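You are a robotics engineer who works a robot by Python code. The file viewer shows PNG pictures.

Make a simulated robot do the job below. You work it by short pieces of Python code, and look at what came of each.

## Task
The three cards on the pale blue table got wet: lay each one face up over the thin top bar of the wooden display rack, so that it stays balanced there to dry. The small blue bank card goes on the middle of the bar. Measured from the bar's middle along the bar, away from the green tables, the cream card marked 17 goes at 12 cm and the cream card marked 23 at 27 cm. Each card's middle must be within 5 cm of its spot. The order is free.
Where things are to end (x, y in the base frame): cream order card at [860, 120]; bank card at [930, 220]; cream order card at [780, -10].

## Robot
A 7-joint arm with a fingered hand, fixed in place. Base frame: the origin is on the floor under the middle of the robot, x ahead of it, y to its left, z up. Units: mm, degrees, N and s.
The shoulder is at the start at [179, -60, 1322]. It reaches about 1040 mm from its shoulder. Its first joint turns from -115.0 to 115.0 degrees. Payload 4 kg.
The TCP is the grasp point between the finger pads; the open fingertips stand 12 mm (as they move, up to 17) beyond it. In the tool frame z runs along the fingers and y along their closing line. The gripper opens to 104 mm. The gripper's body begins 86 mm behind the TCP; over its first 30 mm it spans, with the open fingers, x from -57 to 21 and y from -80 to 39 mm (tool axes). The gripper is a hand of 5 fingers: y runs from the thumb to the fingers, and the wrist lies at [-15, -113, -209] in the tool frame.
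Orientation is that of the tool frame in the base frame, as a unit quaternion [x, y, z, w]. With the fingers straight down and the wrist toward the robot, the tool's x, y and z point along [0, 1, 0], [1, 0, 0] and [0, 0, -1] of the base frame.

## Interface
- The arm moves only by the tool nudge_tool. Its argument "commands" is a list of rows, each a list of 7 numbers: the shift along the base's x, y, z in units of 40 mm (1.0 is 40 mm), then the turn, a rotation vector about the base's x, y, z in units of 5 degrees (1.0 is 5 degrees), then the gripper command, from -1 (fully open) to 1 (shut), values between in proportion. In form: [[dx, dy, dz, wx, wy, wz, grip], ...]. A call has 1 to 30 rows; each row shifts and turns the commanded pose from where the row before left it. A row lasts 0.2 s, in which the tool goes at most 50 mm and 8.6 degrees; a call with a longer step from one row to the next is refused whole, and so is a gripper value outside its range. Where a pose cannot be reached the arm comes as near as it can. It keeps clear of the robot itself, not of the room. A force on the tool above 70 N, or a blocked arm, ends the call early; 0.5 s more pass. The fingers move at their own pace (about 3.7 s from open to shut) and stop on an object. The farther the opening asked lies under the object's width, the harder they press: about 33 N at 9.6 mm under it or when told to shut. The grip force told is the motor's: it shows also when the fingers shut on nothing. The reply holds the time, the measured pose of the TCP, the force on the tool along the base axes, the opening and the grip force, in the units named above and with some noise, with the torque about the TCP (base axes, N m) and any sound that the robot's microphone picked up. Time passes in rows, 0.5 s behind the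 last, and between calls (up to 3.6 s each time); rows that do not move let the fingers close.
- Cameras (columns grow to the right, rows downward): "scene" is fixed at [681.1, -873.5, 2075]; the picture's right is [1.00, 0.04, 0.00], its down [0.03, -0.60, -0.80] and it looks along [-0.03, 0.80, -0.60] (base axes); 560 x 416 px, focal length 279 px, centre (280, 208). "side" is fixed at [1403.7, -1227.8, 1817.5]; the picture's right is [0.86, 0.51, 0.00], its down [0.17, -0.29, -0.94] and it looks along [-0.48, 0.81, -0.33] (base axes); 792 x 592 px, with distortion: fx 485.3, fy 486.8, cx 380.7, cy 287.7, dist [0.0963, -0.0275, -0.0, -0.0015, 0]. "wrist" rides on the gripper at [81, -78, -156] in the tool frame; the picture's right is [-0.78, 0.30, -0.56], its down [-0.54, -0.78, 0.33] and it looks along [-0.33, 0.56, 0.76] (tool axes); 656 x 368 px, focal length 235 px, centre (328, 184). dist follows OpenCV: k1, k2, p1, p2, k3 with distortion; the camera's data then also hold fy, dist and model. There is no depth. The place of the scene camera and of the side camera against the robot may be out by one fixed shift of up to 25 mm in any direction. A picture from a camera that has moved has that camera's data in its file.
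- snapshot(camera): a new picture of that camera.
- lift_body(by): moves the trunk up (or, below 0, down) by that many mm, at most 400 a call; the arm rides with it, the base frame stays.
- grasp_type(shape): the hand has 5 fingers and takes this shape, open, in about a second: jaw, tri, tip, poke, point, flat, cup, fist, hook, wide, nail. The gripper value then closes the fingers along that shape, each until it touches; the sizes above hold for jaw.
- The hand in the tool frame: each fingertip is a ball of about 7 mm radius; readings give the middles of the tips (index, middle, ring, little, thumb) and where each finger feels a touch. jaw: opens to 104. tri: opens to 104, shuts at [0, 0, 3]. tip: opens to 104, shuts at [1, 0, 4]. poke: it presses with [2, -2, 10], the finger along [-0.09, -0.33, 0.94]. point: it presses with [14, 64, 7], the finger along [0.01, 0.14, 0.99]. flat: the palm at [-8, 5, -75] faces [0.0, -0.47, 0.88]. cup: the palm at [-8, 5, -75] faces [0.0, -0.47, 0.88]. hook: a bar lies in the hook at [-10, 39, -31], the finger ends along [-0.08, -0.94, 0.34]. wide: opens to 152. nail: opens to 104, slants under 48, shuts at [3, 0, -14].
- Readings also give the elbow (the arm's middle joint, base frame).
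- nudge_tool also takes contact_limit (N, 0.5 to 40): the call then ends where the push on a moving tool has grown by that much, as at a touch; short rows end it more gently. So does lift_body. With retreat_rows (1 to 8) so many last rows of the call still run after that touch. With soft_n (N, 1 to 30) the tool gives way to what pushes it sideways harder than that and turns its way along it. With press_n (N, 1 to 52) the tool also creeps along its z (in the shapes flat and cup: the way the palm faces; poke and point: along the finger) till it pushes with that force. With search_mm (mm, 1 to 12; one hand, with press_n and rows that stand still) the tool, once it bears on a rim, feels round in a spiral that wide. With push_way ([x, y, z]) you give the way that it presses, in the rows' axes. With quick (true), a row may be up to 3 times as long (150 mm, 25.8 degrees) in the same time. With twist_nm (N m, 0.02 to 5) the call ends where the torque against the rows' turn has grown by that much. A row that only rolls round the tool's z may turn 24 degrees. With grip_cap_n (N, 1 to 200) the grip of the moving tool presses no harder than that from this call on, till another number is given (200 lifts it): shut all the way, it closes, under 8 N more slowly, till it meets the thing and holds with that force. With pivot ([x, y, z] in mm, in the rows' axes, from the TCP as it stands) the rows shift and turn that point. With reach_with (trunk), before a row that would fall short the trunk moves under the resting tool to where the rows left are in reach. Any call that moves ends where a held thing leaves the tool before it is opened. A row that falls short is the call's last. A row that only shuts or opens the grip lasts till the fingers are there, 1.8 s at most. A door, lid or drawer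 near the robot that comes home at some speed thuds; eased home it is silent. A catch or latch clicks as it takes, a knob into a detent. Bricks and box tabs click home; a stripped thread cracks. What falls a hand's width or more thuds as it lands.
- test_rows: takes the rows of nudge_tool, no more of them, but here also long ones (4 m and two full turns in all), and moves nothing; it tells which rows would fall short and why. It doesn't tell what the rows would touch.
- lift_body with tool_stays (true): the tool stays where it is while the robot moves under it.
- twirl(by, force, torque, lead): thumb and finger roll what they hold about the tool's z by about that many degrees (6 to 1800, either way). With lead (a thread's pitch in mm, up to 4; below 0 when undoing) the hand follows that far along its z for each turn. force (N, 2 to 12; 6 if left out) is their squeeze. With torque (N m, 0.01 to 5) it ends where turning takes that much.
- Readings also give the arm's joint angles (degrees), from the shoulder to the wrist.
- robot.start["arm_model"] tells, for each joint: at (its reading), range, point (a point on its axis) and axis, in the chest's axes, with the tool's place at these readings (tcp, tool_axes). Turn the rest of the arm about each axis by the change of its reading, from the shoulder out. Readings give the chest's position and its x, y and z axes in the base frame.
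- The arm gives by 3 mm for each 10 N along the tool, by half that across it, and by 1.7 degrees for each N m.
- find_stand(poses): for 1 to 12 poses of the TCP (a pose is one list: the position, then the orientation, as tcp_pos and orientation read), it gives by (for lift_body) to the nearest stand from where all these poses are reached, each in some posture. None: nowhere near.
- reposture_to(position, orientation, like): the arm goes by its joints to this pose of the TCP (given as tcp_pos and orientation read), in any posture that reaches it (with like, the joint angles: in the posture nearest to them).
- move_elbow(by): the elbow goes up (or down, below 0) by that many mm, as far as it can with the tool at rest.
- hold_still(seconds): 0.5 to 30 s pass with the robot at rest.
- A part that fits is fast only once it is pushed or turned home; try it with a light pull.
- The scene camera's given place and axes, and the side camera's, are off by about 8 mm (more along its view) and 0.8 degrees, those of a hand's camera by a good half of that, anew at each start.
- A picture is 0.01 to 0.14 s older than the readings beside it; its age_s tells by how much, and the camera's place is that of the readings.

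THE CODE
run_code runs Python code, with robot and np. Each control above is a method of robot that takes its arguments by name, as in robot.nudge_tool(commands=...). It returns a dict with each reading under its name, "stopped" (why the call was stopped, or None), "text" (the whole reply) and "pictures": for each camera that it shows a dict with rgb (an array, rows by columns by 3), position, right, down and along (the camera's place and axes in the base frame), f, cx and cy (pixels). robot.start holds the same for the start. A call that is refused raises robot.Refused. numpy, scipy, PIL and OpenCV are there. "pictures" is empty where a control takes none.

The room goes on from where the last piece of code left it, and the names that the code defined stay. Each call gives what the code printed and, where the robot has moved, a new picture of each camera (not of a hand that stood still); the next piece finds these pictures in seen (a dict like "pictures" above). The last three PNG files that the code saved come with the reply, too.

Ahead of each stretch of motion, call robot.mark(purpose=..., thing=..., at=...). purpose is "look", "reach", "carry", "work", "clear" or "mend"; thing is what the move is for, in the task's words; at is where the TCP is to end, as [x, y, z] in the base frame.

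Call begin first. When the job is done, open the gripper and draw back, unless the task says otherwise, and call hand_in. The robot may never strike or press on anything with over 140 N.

Request:
begin()

```text
The code runs in /workdir/runs/start0.
time_s: 0.0
tcp_pos: [448.0, -222.9, 1841.1]
orientation: [0.707, 0.708, 0.0, 0.0]
force: [0.0, 0.0, -0.4]
moment: [-0.03, 0.01, 0.01]
opening: 103.9
gripper_force: 0.0
shape: jaw
fingertips: [[6.2, 58.0, 3.5], [-11.3, 59.5, 3.9], [-28.0, 59.1, 0.1], [-42.5, 56.9, -19.4], [0.5, -58.9, 2.1]]
joint angles: [31.1, -4.2, -14.5, 46.9, 25.9, 107.8, -31.3]
elbow: [180.6, -73.0, 1748.2]
trunk travel left (down, up): [-857.0, 53.0]
chest position: [179.5, 0.1, 1322.2]
chest axes: [[1.0, 0.0002, -0.0004], [-0.0002, 1.0, 0.0004], [0.0004, -0.0004, 1.0]]
at 0 s; pictures: scene, wrist, side
```

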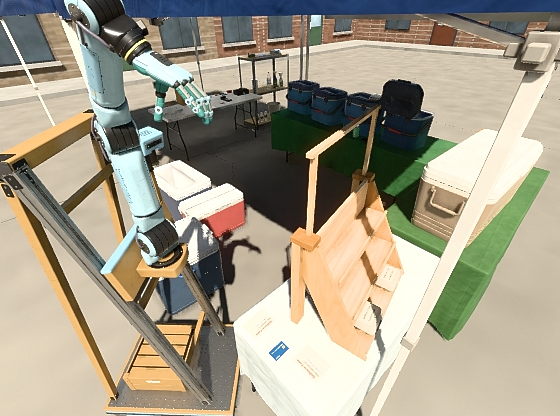

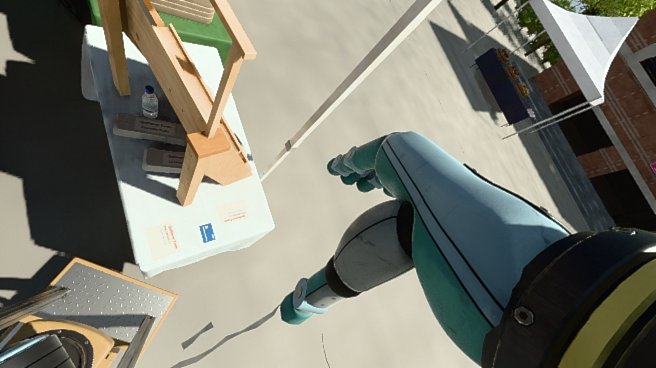

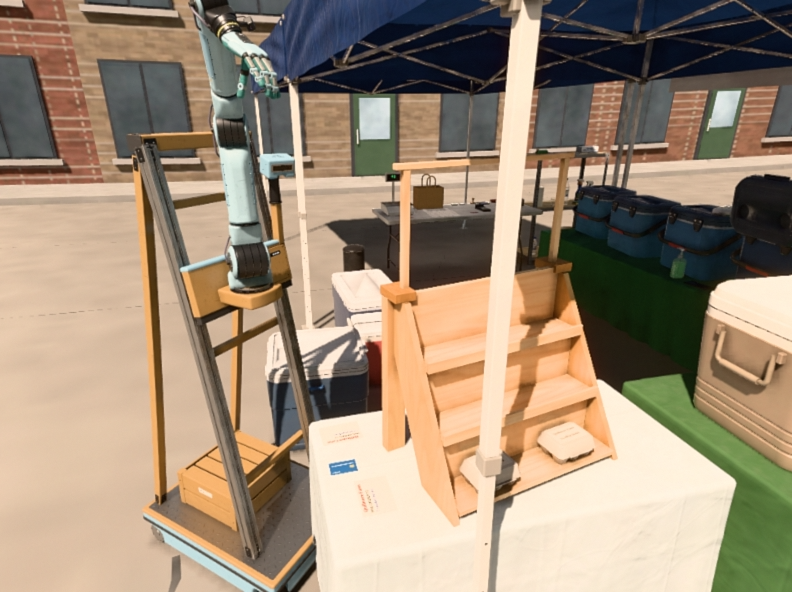

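```python
import numpy as np, cv2, json
from PIL import Image
S=robot.start
for k,v in S.items():
    if k!='pictures': print(k, v)
for c,p in S['pictures'].items():
    print(c,{k:(v if k!='rgb' else v.shape) for k,v in p.items()})
def crop(p,x0,y0,x1,y1,s,name):
    im=Image.fromarray(np.array(p['rgb']).astype(np.uint8)).crop((x0,y0,x1,y1)).resize(((x1-x0)*s,(y1-y0)*s),Image.BICUBIC); im.save(name)
P=S['pictures']
crop(P['scene'],220,280,380,416,7,'a.png')
crop(P['side'],295,400,455,540,7,'b.png')
crop(P['wrist'],120,170,290,290,7,'c.png')
```

```text
stopped None
text time_s: 0.0
tcp_pos: [448.0, -222.9, 1841.1]
orientation: [0.707, 0.708, 0.0, 0.0]
force: [0.0, 0.0, -0.4]
moment: [-0.03, 0.01, 0.01]
opening: 103.9
gripper_force: 0.0
shape: jaw
fingertips: [[6.2, 58.0, 3.5], [-11.3, 59.5, 3.9], [-28.0, 59.1, 0.1], [-42.5, 56.9, -19.4], [0.5, -58.9, 2.1]]
joint angles: [31.1, -4.2, -14.5, 46.9, 25.9, 107.8, -31.3]
elbow: [180.6, -73.0, 1748.2]
trunk travel left (down, up): [-857.0, 53.0]
chest position: [179.5, 0.1, 1322.2]
chest axes: [[1.0, 0.0002, -0.0004], [-0.0002, 1.0, 0.0004], [0.0004, -0.0004, 1.0]]
time_s 0.0
tcp_pos [448.0, -222.9, 1841.1]
orientation [0.707, 0.708, 0.0, 0.0]
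force [0.0, 0.0, -0.4]
moment [-0.03, 0.01, 0.01]
opening 103.9
gripper_force 0.0
shape jaw
fingertips [[6.2, 58.0, 3.5], [-11.3, 59.5, 3.9], [-28.0, 59.1, 0.1], [-42.5, 56.9, -19.4], [0.5, -58.9, 2.1]]
joint angles [31.1, -4.2, -14.5, 46.9, 25.9, 107.8, -31.3]
elbow [180.6, -73.0, 1748.2]
trunk travel left (down, up) [-857.0, 53.0]
chest position [179.5, 0.1, 1322.2]
chest axes [[1.0, 0.0002, -0.0004], [-0.0002, 1.0, 0.0004], [0.0004, -0.0004, 1.0]]
arm_model {'at': [31.12, -4.23, -14.53, 46.86, 25.87, 107.83, -31.33], 'range': [[-112.0, 112.0], [-18.0, 155.0], [-147.0, 147.0], [2.0, 147.0], [-164.0, 164.0], [-115.0, 115.0], [-172.0, 172.0]], 'point': [[-0.5, -59.5, -99.5], [-0.6, -59.5, 0.5], [-8.7, -54.6, 127.3], [0.4, -71.7, 426.2], [35.4, -110.6, 541.7], [154.3, -237.0, 729.5], [196.4, -237.0, 673.6]], 'axis': [[0.0004, -0.0004, -1.0], [0.5168, 0.8561, -0.0001], [-0.0635, 0.0385, 0.9972], [0.7145, 0.6993, 0.0185], [0.465, -0.4945, 0.7343], [0.4148, 0.8545, 0.3127], [0.6022, -0.0002, -0.7983]], 'slides': [False, False, False, False, False, False, False], 'tcp': [267.9, -222.1, 520.3], 'tool_axes': [[-0.0003, 1.0, -0.0004], [1.0, 0.0003, 0.0005], [0.0005, -0.0004, -1.0]]}
scene {'position': array([ 681.1, -873.5, 2075. ]), 'right': array([0.9991, 0.0431, 0.    ]), 'down': array([ 0.0257, -0.596 , -0.8026]), 'along': array([-0.0346,  0.8018, -0.5965]), 'f': 278.8, 'cx': 280.0, 'cy': 208.0, 'age_s': 0.04, 'rgb': (416, 560, 3)}
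wrist {'position': array([ 370.1, -142.1, 1996.7]), 'right': array([ 0.2971, -0.776 ,  0.5563]), 'down': array([-0.7768, -0.5352, -0.3319]), 'along': array([ 0.5554, -0.3335, -0.7619]), 'f': 234.9, 'cx': 328.0, 'cy': 184.0, 'age_s': 0.047, 'rgb': (368, 656, 3)}
side {'position': array([ 1403.7, -1227.8,  1817.5]), 'right': array([0.8594, 0.5112, 0.    ]), 'down': array([ 0.1698, -0.2855, -0.9432]), 'along': array([-0.4822,  0.8106, -0.3322]), 'f': 485.3, 'cx': 380.7, 'cy': 287.7, 'fy': 486.8, 'dist': array([ 0.0963, -0.0275, -0.    , -0.0015,  0.    ]), 'model': 'radial', 'age_s': 0.035, 'rgb': (592, 792, 3)}
at 0 s; pictures: a.png, b.png, c.png
```

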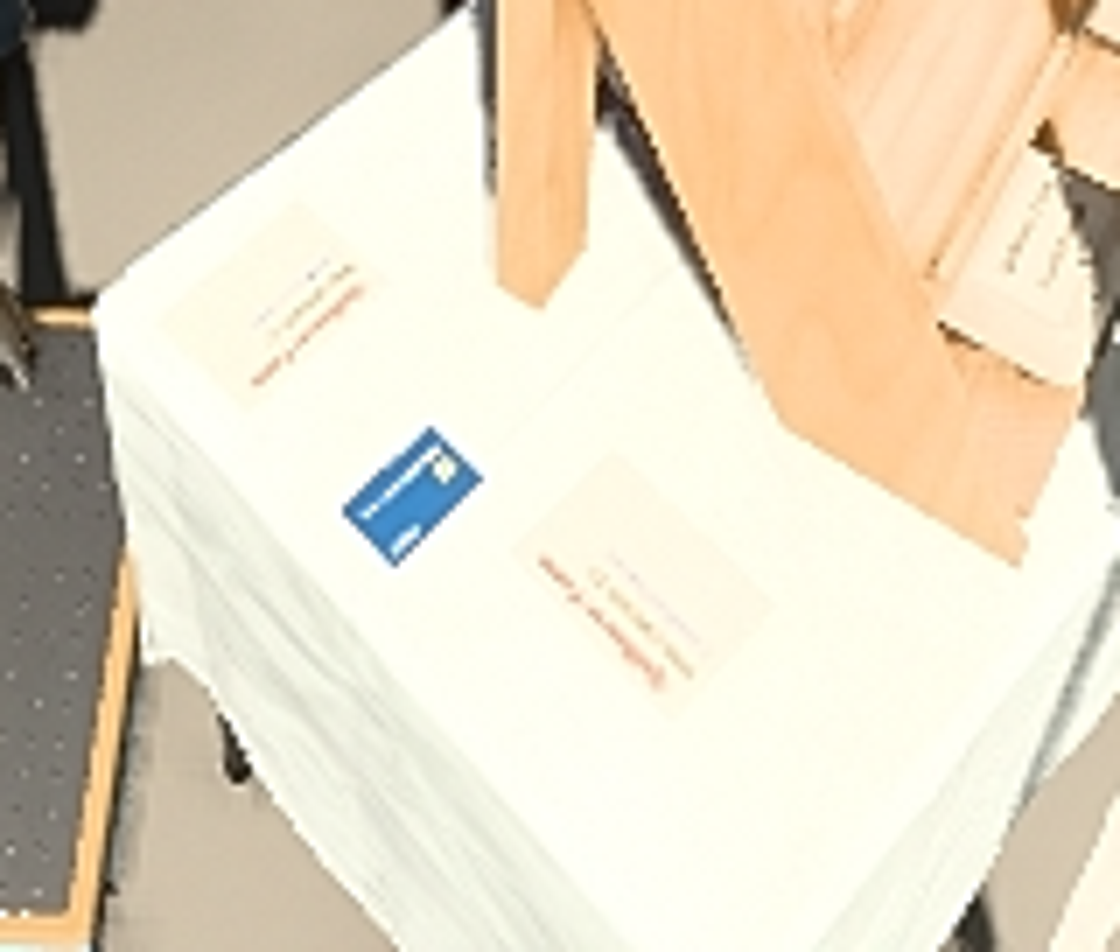

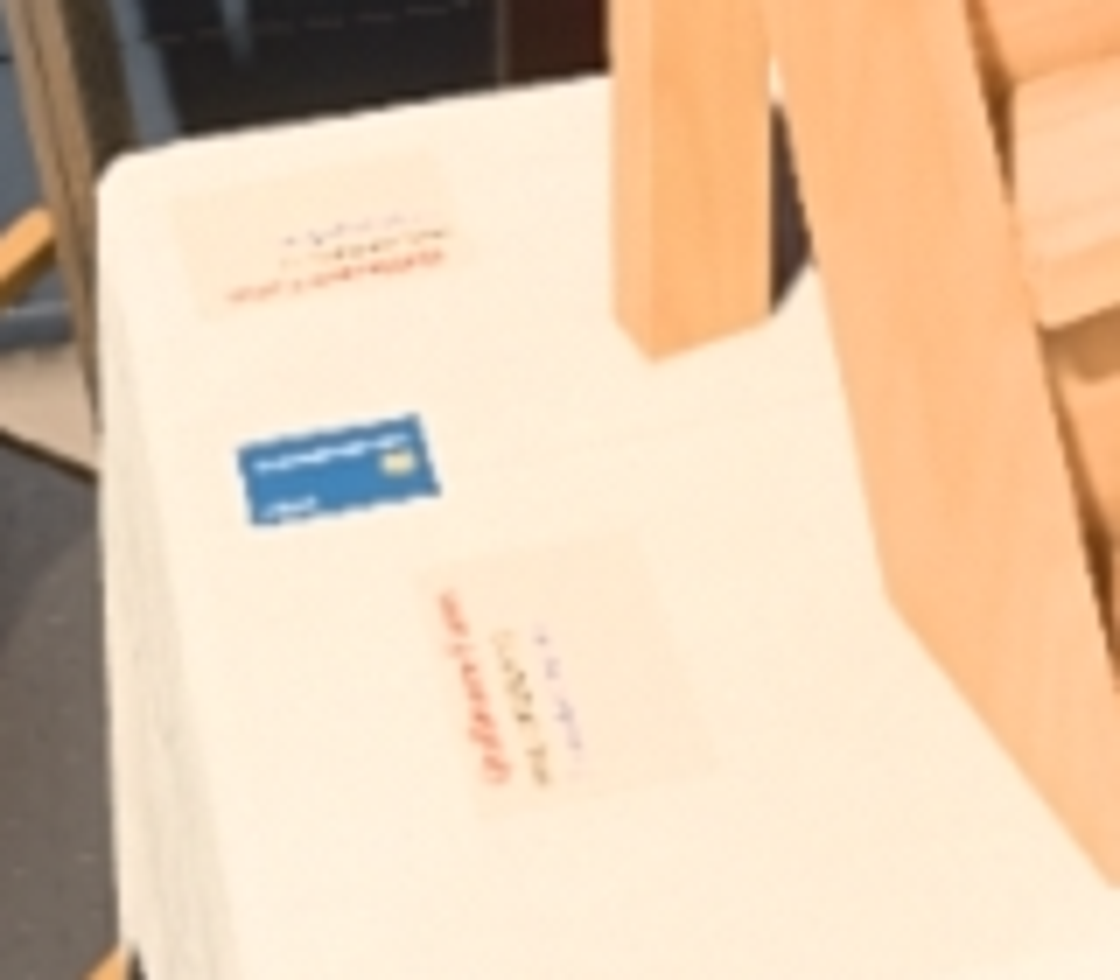

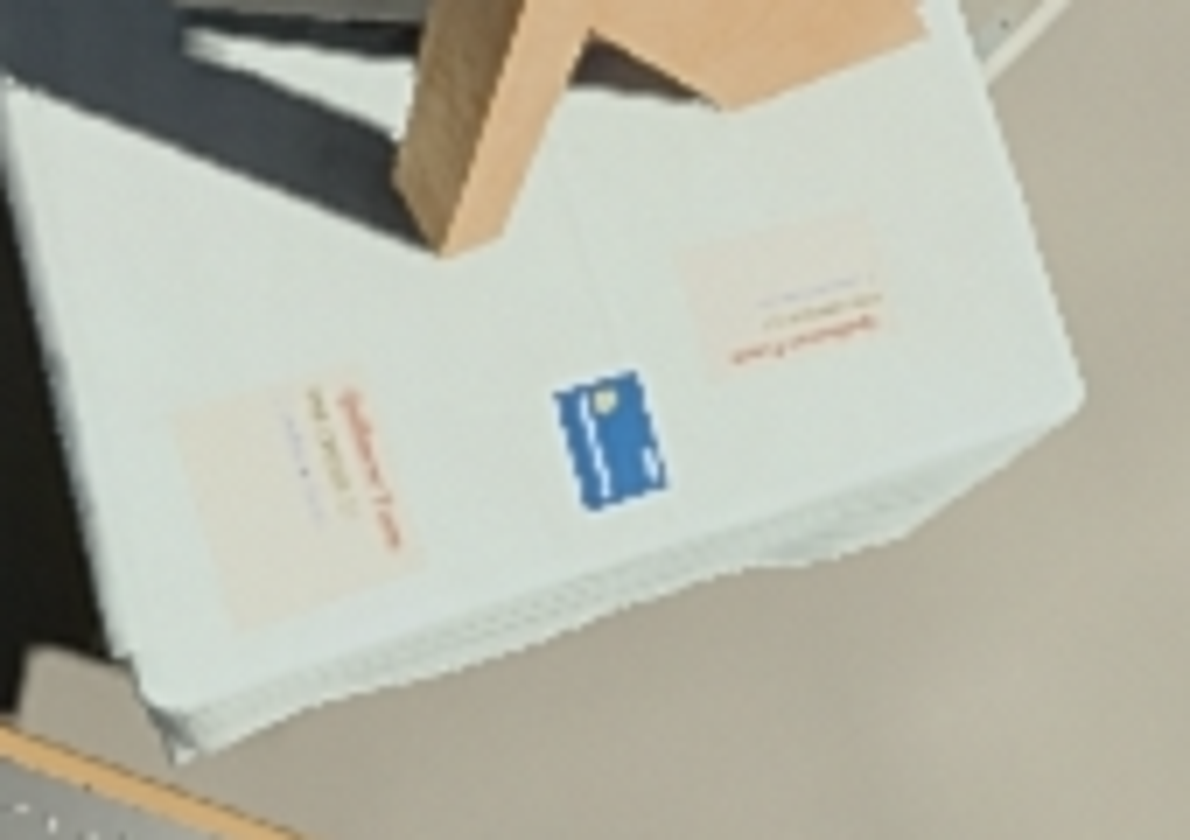

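```python
crop(P['scene'],280,85,420,260,6,'a.png')
crop(P['side'],370,130,610,310,5,'b.png')
crop(P['wrist'],70,0,290,215,5,'c.png')
```

```text
at 0 s; pictures: a.png, b.png, c.png
```

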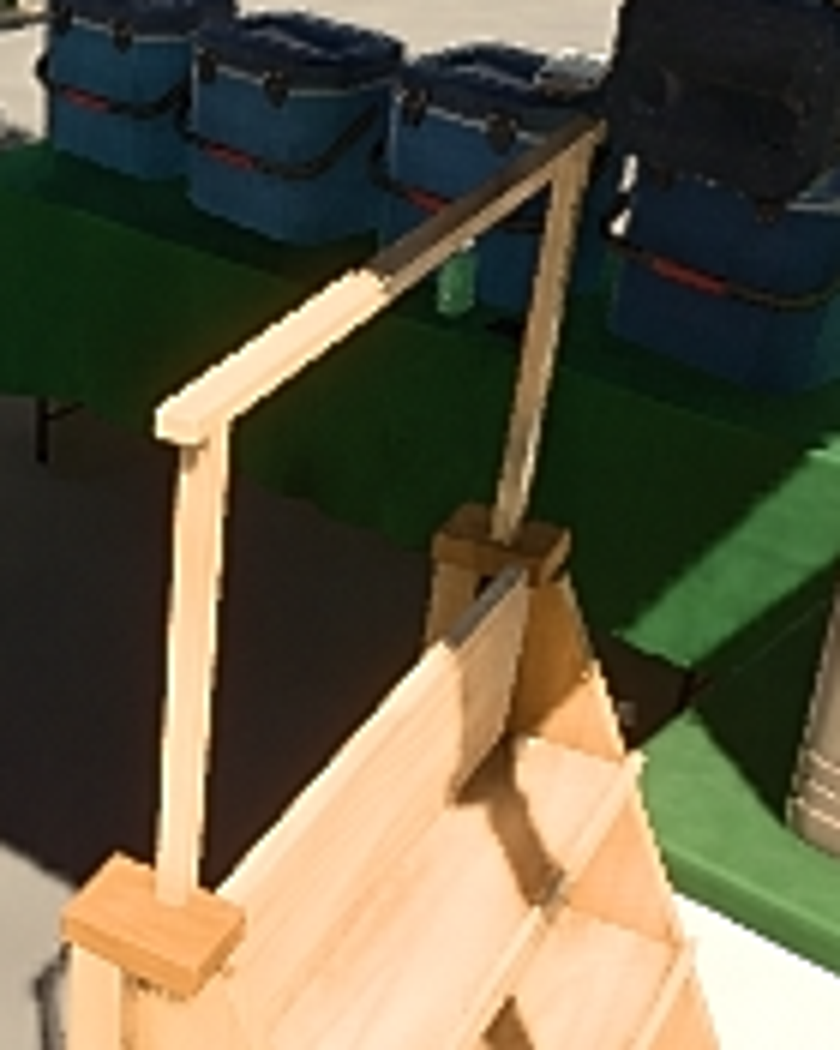

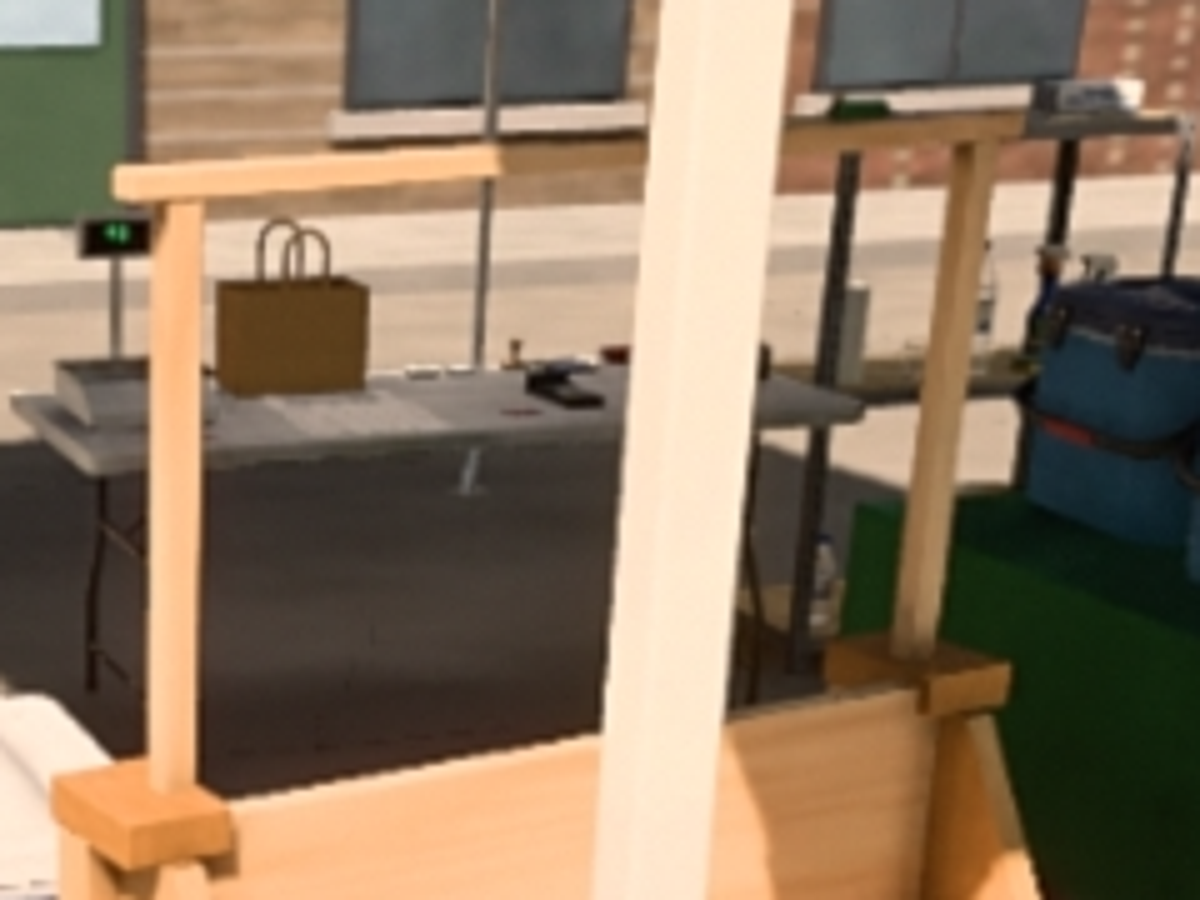

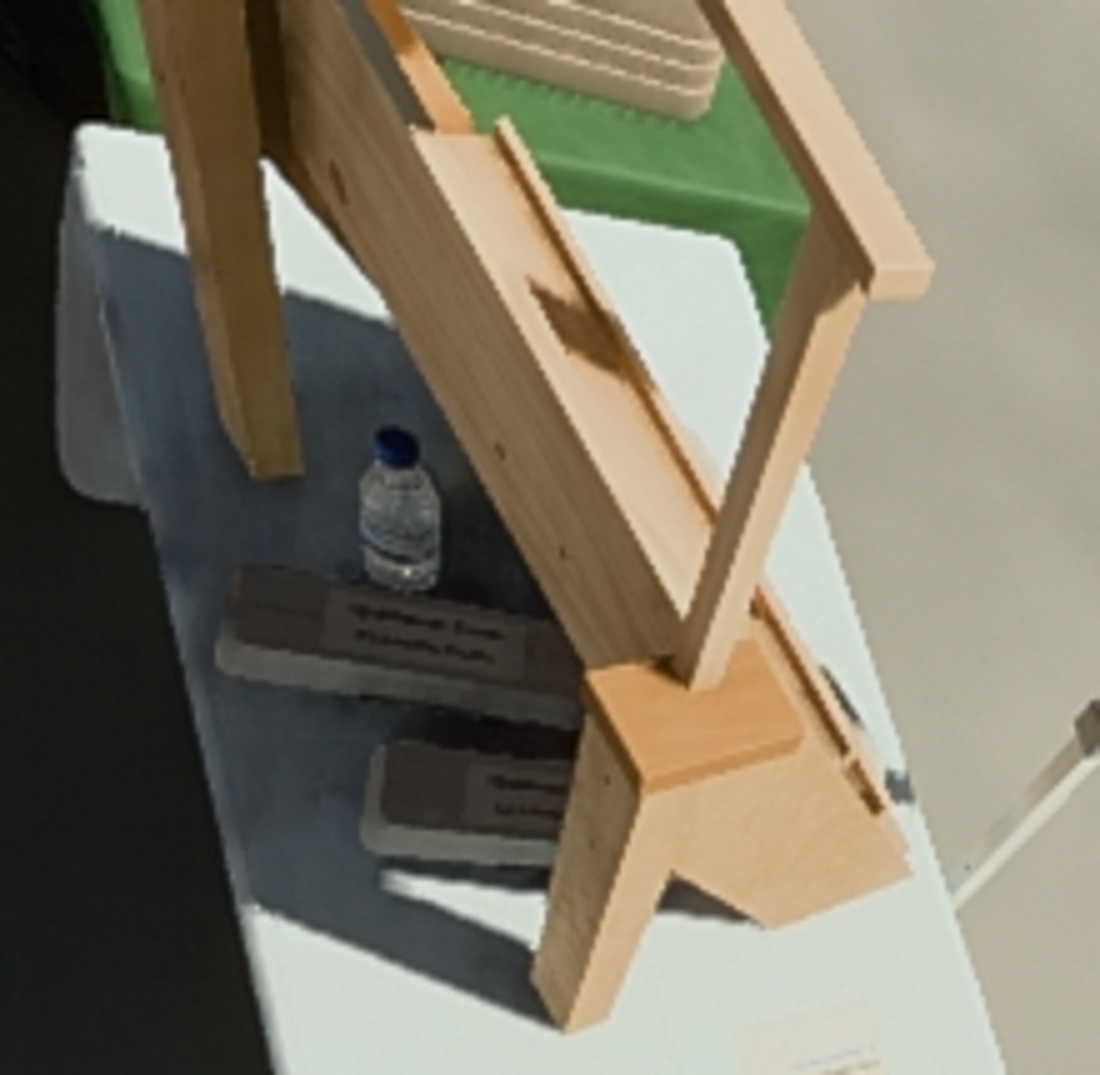

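```python
from scipy.spatial.transform import Rotation as Rot
from scipy.optimize import least_squares
np.set_printoptions(precision=1,suppress=True,linewidth=150)
def camR(p):
    M=np.array([p['right'],p['down'],p['along']],float).T
    u,s,vt=np.linalg.svd(M); return u@vt
def proj(p,X,d=None):
    R=camR(p); t=np.array(p['position'],float)
    if d is not None:
        R=R@Rot.from_rotvec(np.radians(d[3:])).as_matrix(); t=t+camR(p)@d[:3]
    c=(np.atleast_2d(X)-t)@R
    x=c[:,0]/c[:,2]; y=c[:,1]/c[:,2]
    if 'dist' in p:
        k1,k2,p1,p2,k3=p['dist']; r2=x*x+y*y; g=1+k1*r2+k2*r2**2+k3*r2**3
        x,y=x*g+2*p1*x*y+p2*(r2+2*x*x), y*g+p1*(r2+2*y*y)+2*p2*x*y
    return np.c_[p['f']*x+p['cx'],p.get('fy',p['f'])*y+p['cy']]
def ray(p,uv,d=None):
    R=camR(p); t=np.array(p['position'],float)
    if d is not None:
        R=R@Rot.from_rotvec(np.radians(d[3:])).as_matrix(); t=t+camR(p)@d[:3]
    K=np.array([[p['f'],0,p['cx']],[0,p.get('fy',p['f']),p['cy']],[0,0,1]])
    n=cv2.undistortPoints(np.array(uv,float).reshape(1,1,2),K,np.array(p.get('dist',np.zeros(5)),float)).ravel()
    v=R@np.array([n[0],n[1],1]); return t,v/np.linalg.norm(v)
def onz(p,uv,z,d=None):
    t,v=ray(p,uv,d); return t+v*(z-t[2])/v[2]
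def tri(rs):
    A=np.zeros((3,3));b=np.zeros(3)
    for t,v in rs:
        M=np.eye(3)-np.outer(v,v);A+=M;b+=M@t
    return np.linalg.solve(A,b)
def U(o,uv): return (o[0]+uv[0]/o[2],o[1]+uv[1]/o[2])
a1=(220,280,7);b1=(295,400,7);c1=(120,170,7);a2=(280,85,6);b2=(370,130,5);c2=(70,0,5)
obs={}
def add(n,a=None,b=None,c=None,o=(a1,b1,c1)):
    obs[n]={}
    for cam,uv,oo in zip(('scene','side','wrist'),(a,b,c),o):
        if uv: obs[n][cam]=U(oo,uv)
add('bA',(432,425),(418,413),(553,390));add('bB',(485,478),(441,494),(636,370));add('bC',(395,569),(252,527),(668,489));add('bD',(341,511),(236,447),(585,513))
add('lA',(295,198),(435,146),(168,408));add('lB',(388,283),(475,268),(360,362));add('lC',(247,412),(203,322),(428,570));add('lD',(157,321),(168,195),(238,630))
add('rA',(613,450),(632,527),(672,250));add('rB',(775,603),(722,775),(868,207));add('rC',(675,716),(482,822),(908,335));add('rD',(513,545),(415,570),(715,385))
add('p1',(497,285),(617,322),(440,260));add('p2',(541,311),(655,364),(503,238));add('f1',(785,428),(888,595),(728,112))
o2=(a2,b2,c2)
add('k1',(63,912),(52,778),(643,782),o2);add('k2',(192,968),(130,832),(802,735),o2);add('k3',(117,853),None,(585,670),o2);add('k4',(245,908),(230,810),(752,640),o2)
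add('barN1',(157,410),(113,167),(875,268),o2);add('barN2',(186,424),(128,172),(934,266),o2)
add('barF2',(606,122),(1025,114),None,o2)
add('kf',(571,533),(1010,664),None,o2)
names=list(obs)
X0={n:tri([ray(P[c],uv) for c,uv in obs[n].items()]) for n in names}
cams=['scene','side','wrist']
def res(x):
    D=x[:18].reshape(3,6);X=x[18:].reshape(-1,3);r=[]
    for i,n in enumerate(names):
        for c,uv in obs[n].items():
            r+=list((proj(P[c],X[i],D[cams.index(c)])[0]-uv)/0.5)
    for j,(st,sr) in enumerate([(14,.6),(14,.6),(3,.35)]):
        r+=list(D[j,:3]/st)+list(D[j,3:]/sr)
    z=X[:15,2]; r+=list((z-z.mean())/0.5)
    return np.array(r)
sol=least_squares(res,np.r_[np.zeros(18),np.concatenate([X0[n] for n in names])])
D=dict(zip(cams,sol.x[:18].reshape(3,6)));X=dict(zip(names,sol.x[18:].reshape(-1,3)))
print(D,sol.cost)
for n in names: print(n,X0[n],X[n])
for k in 'blr':
    q=np.array([X[k+c] for c in 'ABCD']);print(k,q.mean(0),[ (round(np.linalg.norm(q[i]-q[i-1]),1), round(np.degrees(np.arctan2(*(q[i]-q[i-1])[1::-1])),1)) for i in range(4)])
```

```text
{'scene': array([ 1.3,  5.5, 15. ,  0.7,  0.2,  0.6]), 'side': array([ 0.6, -0.8, -5.5, -0.6, -0.2, -0. ]), 'wrist': array([ 0.4,  0.1, -0.4,  0.3,  0.1,  0. ])} 23.715632906811937
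bA [ 655.9 -150.9  755.7] [ 657.1 -146.   747.9]
bB [ 692.9 -187.3  753.9] [ 694.5 -183.4  747.8]
bC [ 633.3 -248.2  754.3] [ 634.3 -244.1  747.9]
bD [ 596.3 -211.3  754.6] [ 597.3 -206.9  747.9]
lA [547.4  23.4 756.3] [549.4  29.1 747.9]
lB [619.4 -45.  753.5] [621.  -41.  747.8]
lC [ 527.4 -148.3  755. ] [ 528.9 -143.7  747.9]
lD [455.6 -82.2 758.5] [456.5 -76.1 748. ]
rA [ 779.  -163.5  754.7] [ 780.4 -159.1  747.9]
rB [ 880.  -263.   754.7] [ 881.6 -259.2  747.9]
rC [ 809.4 -334.9  757.1] [ 810.9 -329.6  748. ]
rD [ 710.2 -235.   757.1] [ 711.5 -229.6  748. ]
p1 [699.6 -44.3 753. ] [701.7 -40.5 747.8]
p2 [731.8 -66.3 756.4] [733.9 -60.7 747.9]
f1 [ 895.  -141.7  752.7] [ 896.6 -137.9  747.9]
k1 [ 688.6  -40.7 1325.8] [ 690.6  -38.9 1322. ]
k2 [ 771.1  -90.2 1323.6] [ 773.   -88.8 1320. ]
k3 [ 726.9   19.8 1315.7] [ 728.    19.1 1326.6]
k4 [ 807.8  -35.4 1326.3] [ 809.7  -33.8 1322.6]
barN1 [ 731.   -44.3 1686.1] [ 733.1  -44.5 1682.4]
barN2 [ 747.7  -57.7 1686.1] [ 750.4  -57.6 1683.2]
barF2 [1100.4  483.  1690. ] [1102.7  477.7 1685. ]
kf [1140.4  461.9 1338. ] [1143.   471.9 1329.2]
b [ 645.8 -195.1  747.9] [(np.float64(85.4), np.float64(45.5)), (np.float64(52.9), np.float64(-45.0)), (np.float64(85.5), np.float64(-134.7)), (np.float64(52.5), np.float64(134.9))]
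l [538.9 -57.9 747.9] [(np.float64(140.4), np.float64(48.5)), (np.float64(100.2), np.float64(-44.4)), (np.float64(138.0), np.float64(-131.9)), (np.float64(99.1), np.float64(137.0))]
r [ 796.1 -244.4  747.9] [(np.float64(98.7), np.float64(45.7)), (np.float64(142.3), np.float64(-44.7)), (np.float64(99.7), np.float64(-135.1)), (np.float64(141.0), np.float64(134.9))]
at 0 s; pictures: none, as the robot has not moved
```

```python
ZT=748.
for n,uv in dict(c0=(165,708),m=(620,562),c1=(1085,400),l=(10,90),r=(960,10)).items(): print('wrist',n,onz(P['wrist'],U(c1,uv),ZT,D['wrist']))
for n,uv in dict(c0=(97,300),l=(470,5),m=(330,590),m2=(620,940)).items(): print('scene',n,onz(P['scene'],U(a1,uv),ZT,D['scene']))
for n,uv in dict(c0=(105,170),l=(605,78),m=(175,600),m2=(245,960)).items(): print('side',n,onz(P['side'],U(b1,uv),ZT,D['side']))
print('pole',tri([ray(P['scene'],(409,342),D['scene']),ray(P['side'],(488,463),D['side']),ray(P['wrist'],(290,145),D['wrist'])]))
print('rail foot',tri([ray(P['scene'],(208,403),D['scene']),ray(P['side'],(253,555),D['side'])]))
print('rail top',tri([ray(P['scene'],(8,165),D['scene']),ray(P['side'],(148,147),D['side'])]))
print('base corner',tri([ray(P['scene'],(238,325),D['scene']),ray(P['wrist'],(76,258),D['wrist'])]))
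print('head',tri([ray(P['scene'],(155,140),D['scene']),ray(P['side'],(283,165),D['side'])]))
def ortho(p,d,z,x0,x1,y0,y1,s=1.):
    xs=np.arange(x0,x1,1/s);ys=np.arange(y1,y0,-1/s);gx,gy=np.meshgrid(xs,ys)
    uv=proj(p,np.c_[gx.ravel(),gy.ravel(),np.full(gx.size,z)],d)-.5
    return cv2.remap(np.array(p['rgb']).astype(np.uint8),uv[:,0].reshape(gx.shape).astype('f'),uv[:,1].reshape(gx.shape).astype('f'),cv2.INTER_CUBIC)
def avg(cam,n=8):
    ps=[robot.snapshot(camera=cam)['pictures'][cam] for i in range(n)]
    p=dict(ps[-1]);p['rgb']=np.mean([np.array(q['rgb'],float) for q in ps],0)
    for k in ('position','right','down','along'): p[k]=np.mean([q[k] for q in ps],0)
    return p
Image.fromarray(ortho(P['wrist'],D['wrist'],ZT,350,1050,-550,150,1.4)).save('a.png')
crop(P['scene'],0,0,280,416,3,'b.png');crop(P['side'],110,0,410,592,2,'c.png')
def Rtool(yaw,pitch,roll=0):
    # z along yaw, pitched down; y up at pitch 0
    R0=np.array([[0,0,1],[1,0,0],[0,1,0]],float)
    return Rot.from_euler('ZYX',[yaw,pitch,roll],degrees=True).as_matrix()@R0
def pose(p,R): return list(map(float,p))+list(map(float,Rot.from_matrix(R).as_quat()))
for roll in (0,180):
  for n,p,y in [('L',(455,-150,750),45),('b',(575,-265,750),45),('R',(675,-365,750),45),('bar0',(895,232,1688),-33),('bar12',(815,140,1688),-33),('bar27',(740,10,1688),-33)]:
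    r=robot.find_stand(poses=[pose(p,Rtool(y,0,roll))]);print(roll,n,r['text'])
```

```text
wrist c0 [408.1 -69.9 748. ]
wrist m [ 579.6 -241.5  748. ]
wrist c1 [ 832.9 -481.1  748. ]
wrist l [673.7 209.3 748. ]
wrist r [1073.2 -239.1  748. ]
scene c0 [408.8 -60.8 748. ]
scene l [678.3 217.8 748. ]
scene m [ 594.  -259.4  748. ]
scene m2 [ 772.1 -444.9  748. ]
side c0 [413.1 -73.8 748. ]
side l [595.  127.5 748. ]
side m [ 631.7 -296.6  748. ]
side m2 [ 768.9 -429.8  748. ]
pole [1139.5 -290.5 1038.9]
rail foot [ 228.1 -228.4  190.9]
rail top [-136.9 -158.9 1692.8]
base corner [351.4 244.9 238.8]
head [ 140.4  181.9 1628.4]
0 L by: -200.0
0 b by: -200.0
0 R by: -400.0
0 bar0 by: 0.0
0 bar12 by: 0.0
0 bar27 by: 0.0
180 L by: 0.0
180 b by: 0.0
180 R by: -200.0
180 bar0 by: None
180 bar12 by: 0.0
180 bar27 by: 0.0
at 0 s; pictures: scene, wrist, side, a.png, b.png, c.png
```

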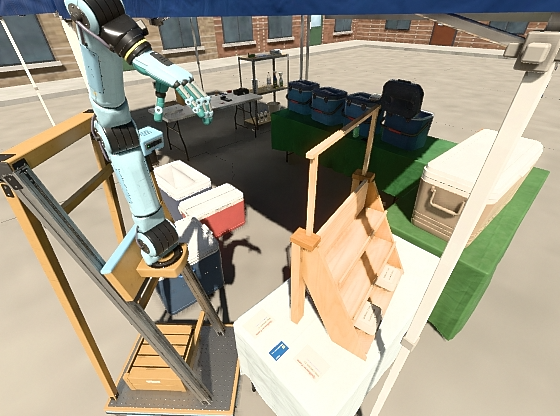

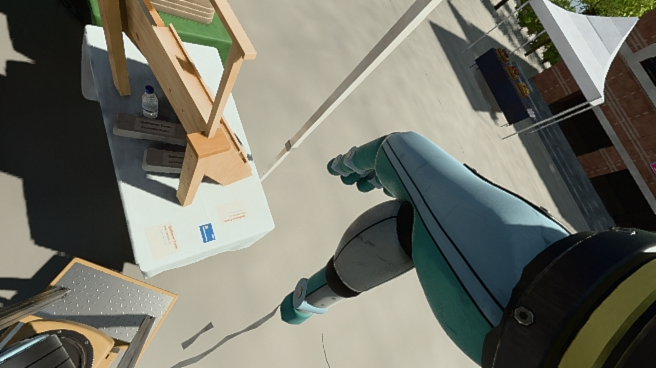

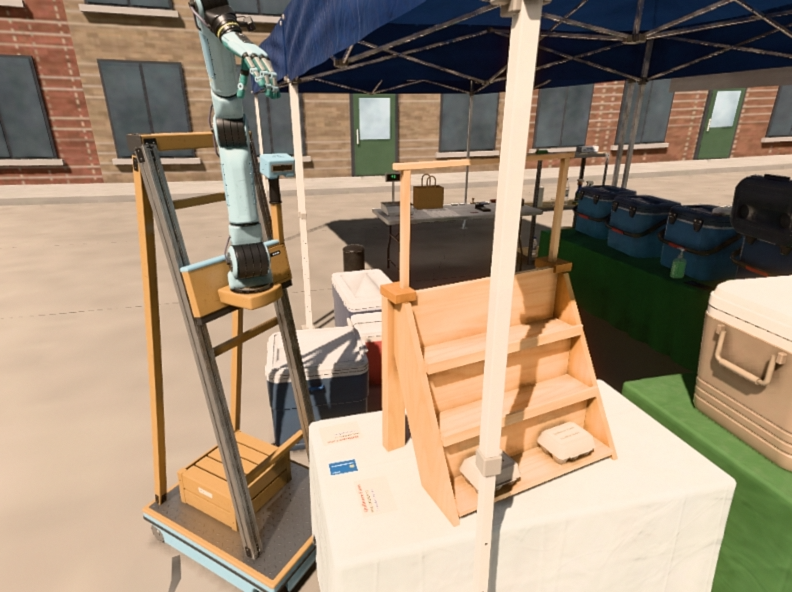

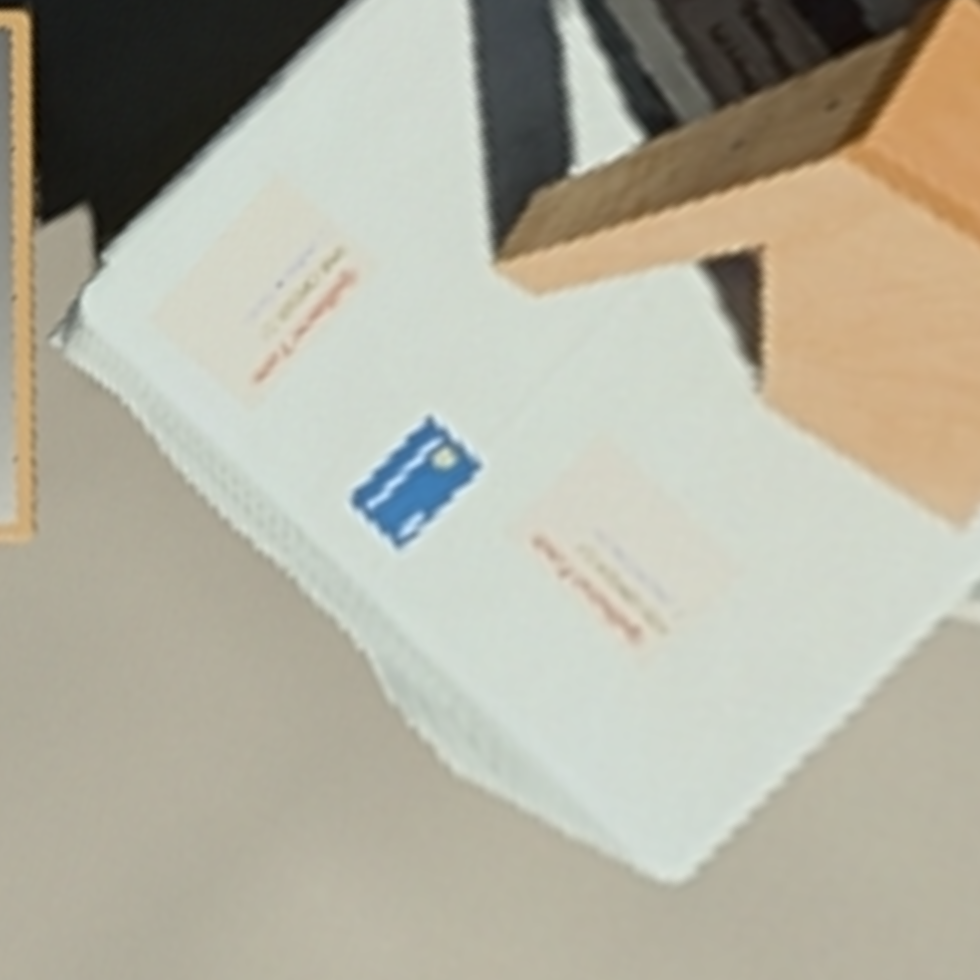

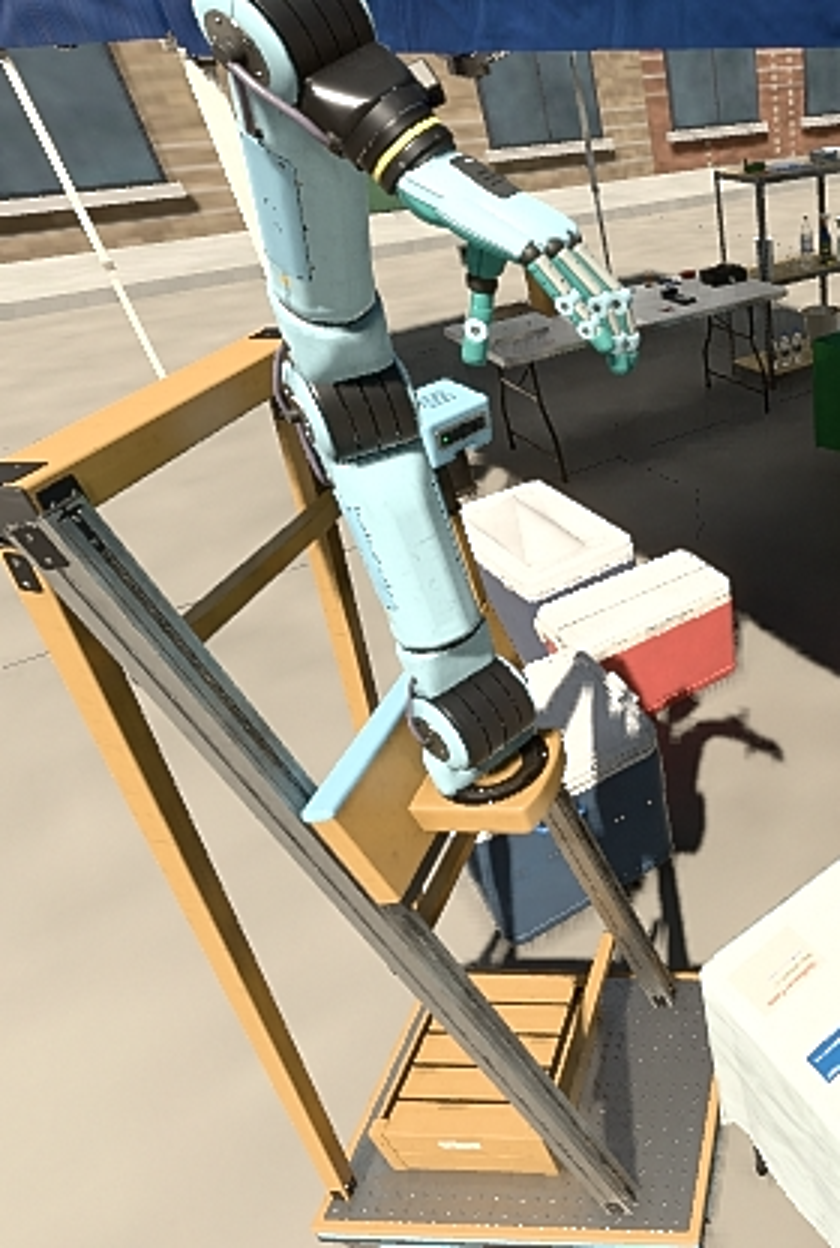

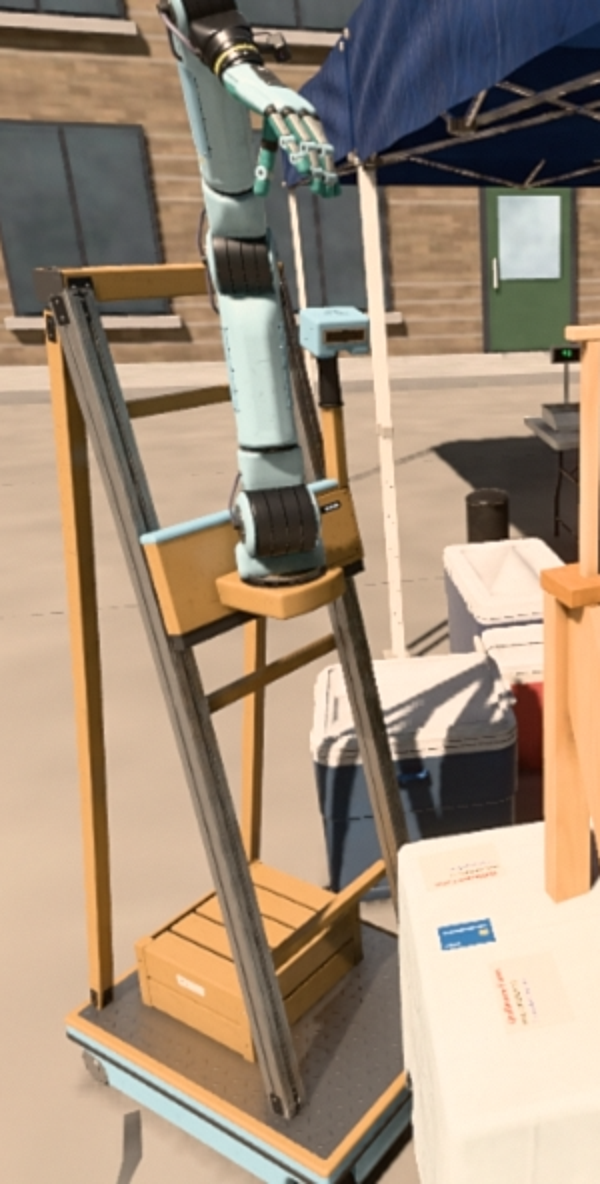

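```python
AM=S['arm_model'];q0=np.array(AM['at']);lim=np.array(AM['range']);pts=np.array(AM['point']);axs=np.array(AM['axis']);axs/=np.linalg.norm(axs,axis=1)[:,None]
def fk(q,chest):
    R=np.eye(3);t=np.zeros(3);J=[];A=[]
    for i in range(7):
        J.append(R@pts[i]+t+chest);A.append(R@axs[i])
        Ri=Rot.from_rotvec(axs[i]*np.radians(q[i]-q0[i])).as_matrix()
        t=t+R@(pts[i]-Ri@pts[i]);R=R@Ri
    return R@np.array(AM['tcp'])+t+chest,R@np.array(AM['tool_axes']).T,np.array(J),np.array(A)
def chest_at(by): return np.array([179.5-0.245*by,0,1322.2+by])
def ik(p,R,chest,q,it=60):
    q=np.array(q,float)
    for k in range(it):
        pp,RR,J,A=fk(q,chest)
        e=np.r_[(p-pp)/300,Rot.from_matrix(R@RR.T).as_rotvec()]
        if np.linalg.norm(e)<1e-4:break
        Jm=np.r_[np.cross(A,pp-J).T/300,A.T]
        dq=Jm.T@np.linalg.solve(Jm@Jm.T+1e-3*np.eye(6),e)
        dq*=min(1,.3/np.abs(dq).max())
        q=np.clip(q+np.degrees(dq),lim[:,0],lim[:,1])
    return q,np.linalg.norm(e),J
n_=np.array([1,1,0])/2**.5;e_=np.array([1,-1,0])/2**.5;up=np.array([0,0,1.])
def T(s,t,z): return s*n_+t*e_+z*up
def ST(p): return np.array([p@n_,p@e_,p[2]])
rng=np.random.default_rng(0)
def family(p,R,by,n=25):
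    out=[]
    for i in range(n):
        q,e,J=ik(np.array(p,float),R,chest_at(by),rng.uniform(lim[:,0]*.8,lim[:,1]*.8),40)
        if e<1e-3: out.append((q,J[3],J[5]))
    return sorted(out,key=lambda o:o[0][2])
for nm,t in [('L',422),('b',595),('R',736)]:
    for by in (-250,-400):
        f=family(T(220,t,750),Rtool(45,0),by)
        print(nm,by,len(f))
        for o in f[::max(1,len(f)//6)]: print('   ',*o)
print(robot.test_rows(commands=[[3,-2,-12,0,0,9,-1],[0,0,-12,0,0,0,-1]]))
```

```text
L -250 9
    [  65.    97.7   -4.7  114.  -129.2 -115.   -34.9] [ 412.4 -436.8  976.3] [ 316.6 -301.4  636.5]
    [  65.1   97.7   -4.7  114.  -129.2 -115.   -34.9] [ 412.2 -436.9  976.3] [ 316.6 -301.4  636.5]
    [  65.1   97.7   -4.7  114.  -129.2 -115.   -34.9] [ 412.1 -437.   976.3] [ 316.6 -301.4  636.5]
    [  65.1   97.7   -4.7  114.  -129.2 -115.   -34.9] [ 412.1 -436.9  976.3] [ 316.6 -301.4  636.5]
    [ 66.6  97.6  -3.7 114.   50.3 113.7 146.3] [ 402.5 -441.4  977. ] [ 316.6 -301.3  636.4]
    [  69.2   97.5   -2.1  114.  -130.5 -111.5  -31.7] [ 386.3 -448.1  978. ] [ 316.6 -301.4  636.5]
    [ 98.1 101.   15.9 114.   36.1  89.4 172. ] [ 193.2 -465.7  953.8] [ 316.6 -301.3  636.4]
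    [  99.8  101.5   16.9  114.  -144.9  -88.4   -6.5] [ 182.5 -463.4  950.8] [ 316.6 -301.4  636.5]
    [ 112.   105.9   23.8  114.  -153.7  -81.1    5.6] [ 106.3 -434.3  921.3] [ 316.6 -301.3  636.5]
L -400 6
    [  65.1   79.8  -11.5  135.9 -137.9 -115.   -41.3] [ 448.2 -447.6  959.4] [ 316.6 -301.4  636.5]
    [ 65.1  79.8 -11.5 135.9  42.1 115.  138.7] [ 448.1 -447.7  959.3] [ 316.6 -301.3  636.4]
    [  65.2   79.8  -11.5  135.9 -137.9 -115.   -41.3] [ 448.  -447.7  959.5] [ 316.6 -301.4  636.5]
    [  71.6   78.8   -6.7  135.9 -137.7 -110.2  -35.6] [ 406.  -462.9  966.5] [ 316.6 -301.4  636.5]
    [  92.9   79.2    9.   135.9 -140.1  -95.   -17.8] [ 261.6 -483.1  963.5] [ 316.6 -301.4  636.5]
    [104.2  81.8  17.2 135.9  36.6  87.2 172. ] [ 184.2 -474.5  945.4] [ 316.6 -301.3  636.4]
b -250 9
    [  70.9   93.3    9.4   94.7 -117.5 -115.    -3.3] [ 384.3 -455.2 1009.4] [ 438.9 -423.7  636.5]
    [  70.9   93.3    9.4   94.7 -117.5 -115.    -3.3] [ 384.2 -455.2 1009.3] [ 438.9 -423.7  636.5]
    [  70.9   93.3    9.4   94.7 -117.5 -115.    -3.3] [ 384.2 -455.2 1009.3] [ 438.9 -423.7  636.5]
    [  70.9   93.3    9.4   94.7 -117.5 -115.    -3.3] [ 384.2 -455.2 1009.3] [ 438.9 -423.7  636.5]
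    [  70.9   93.3    9.4   94.7 -117.5 -115.    -3.3] [ 384.2 -455.2 1009.3] [ 438.9 -423.7  636.5]
    [  70.9   93.3    9.4   94.7 -117.5 -115.    -3.3] [ 384.2 -455.2 1009.3] [ 438.9 -423.7  636.5]
    [  70.9   93.3    9.4   94.7 -117.5 -115.    -3.3] [ 384.2 -455.2 1009.3] [ 438.9 -423.7  636.5]
    [  70.9   93.3    9.4   94.7 -117.5 -115.    -3.3] [ 384.2 -455.2 1009.3] [ 438.9 -423.7  636.5]
    [  72.4   93.5   10.9   94.7 -118.5 -113.5   -2.4] [ 374.7 -458.2 1007.6] [ 438.9 -423.7  636.5]
b -400 11
    [-12.9 155.  -82.5 116.5 -59.7 111.2 -39.6] [455.9 -59.5 536.3] [ 438.9 -423.7  636.5]
    [-11.6 151.1 -80.7 116.5 -61.  115.  -37.3] [480.  -58.3 548.3] [ 438.9 -423.7  636.5]
    [-11.6 151.1 -80.7 116.5 -61.  115.  -37.3] [480.  -58.3 548.3] [ 438.9 -423.7  636.5]
    [-11.6 151.1 -80.7 116.5 -61.  115.  -37.3] [480.2 -58.3 548.5] [ 438.9 -423.7  636.5]
    [ -11.6  151.1  -80.7  116.5  119.  -115.   142.7] [480.  -58.2 548.3] [ 438.9 -423.6  636.4]
    [  75.    72.9    9.1  116.5 -119.  -115.    -4.6] [ 390.6 -460.5 1009.7] [ 438.9 -423.7  636.5]
    [  75.    72.9    9.1  116.5 -119.  -115.    -4.6] [ 390.6 -460.5 1009.7] [ 438.9 -423.7  636.5]
    [  75.    72.9    9.1  116.5 -119.  -115.    -4.6] [ 390.6 -460.5 1009.7] [ 438.9 -423.7  636.5]
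    [  95.8   80.2   30.1  116.5   52.2   95.  -171.1] [ 254.  -483.   960.9] [ 439.  -423.7  636.4]
    [ 110.    91.    44.5  116.5 -138.5  -80.6   22.3] [ 158.8 -467.   886.8] [ 438.9 -423.7  636.5]
    [ 112.    93.1   46.6  116.5 -140.6  -78.5   24.8] [ 145.9 -461.5  872.6] [ 438.9 -423.6  636.5]
R -250 7
    [  69.6   97.8   18.1   69.6 -108.  -115.    21.1] [ 396.8 -444.   977.9] [ 538.6 -523.4  636.5]
    [  69.6   97.8   18.1   69.5   72.   115.  -158.9] [ 396.8 -443.9  977.8] [ 538.7 -523.4  636.4]
    [  71.1   98.3   20.4   69.6 -110.1 -113.3   21.8] [ 387.6 -446.8  974.6] [ 538.6 -523.4  636.5]
    [  74.7   99.8   25.9   69.5   64.8  109.3 -156.4] [ 365.7 -451.9  965. ] [ 538.7 -523.4  636.4]
    [  95.6  120.    64.6   69.5   24.3   87.  -133.9] [ 241.5 -420.1  846.2] [ 538.7 -523.4  636.4]
    [  97.9  124.9   71.7   69.6 -164.   -85.    51.6] [ 231.  -402.2  820.2] [ 538.6 -523.3  636.5]
    [  99.4  129.3   78.    69.5    8.7   83.9 -123.3] [ 226.2 -384.4  797.8] [ 538.7 -523.4  636.4]
R -400 19
    [  12.5  145.9 -108.7   94.1  108.2 -113.4  130.7] [ 511.3 -150.6  579. ] [ 538.6 -523.3  636.4]
    [  11.7  144.4 -106.4   94.1  -73.   115.   -48.8] [ 520.  -149.3  584.7] [ 538.6 -523.4  636.5]
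    [  73.9   76.5   17.    94.1 -107.  -115.    17.7] [ 405.3 -460.7  984.8] [ 538.6 -523.4  636.5]
    [  73.9   76.5   17.    94.1 -107.  -115.    17.7] [ 405.2 -460.8  984.7] [ 538.6 -523.4  636.5]
    [  78.    78.    22.5   94.1 -110.3 -110.4   19.4] [ 379.4 -469.4  975.3] [ 538.6 -523.4  636.5]
    [  96.4   91.1   48.3   94.1 -129.5  -88.6   32. ] [ 259.2 -483.5  888.2] [ 538.6 -523.4  636.5]
    [104.5 150.8 117.8  94.1 -28.7  74.  -80.7] [ 255.4 -284.3  561.7] [ 538.6 -523.4  636.5]
{'stopped': None, 'text': 'every row is in reach\nfingertips at the last pose, as now bent (base frame): [[605.0, -258.0, 879.0], [617.0, -269.0, 878.0], [629.0, -281.0, 882.0], [638.0, -293.0, 901.0], [526.0, -345.0, 880.0]]', 'every row is in reach': '', 'fingertips at the last pose, as now bent (base frame)': [[605.0, -258.0, 879.0], [617.0, -269.0, 878.0], [629.0, -281.0, 882.0], [638.0, -293.0, 901.0], [526.0, -345.0, 880.0]], 'pictures': {}}
at 0 s; pictures: scene, wrist, side
```

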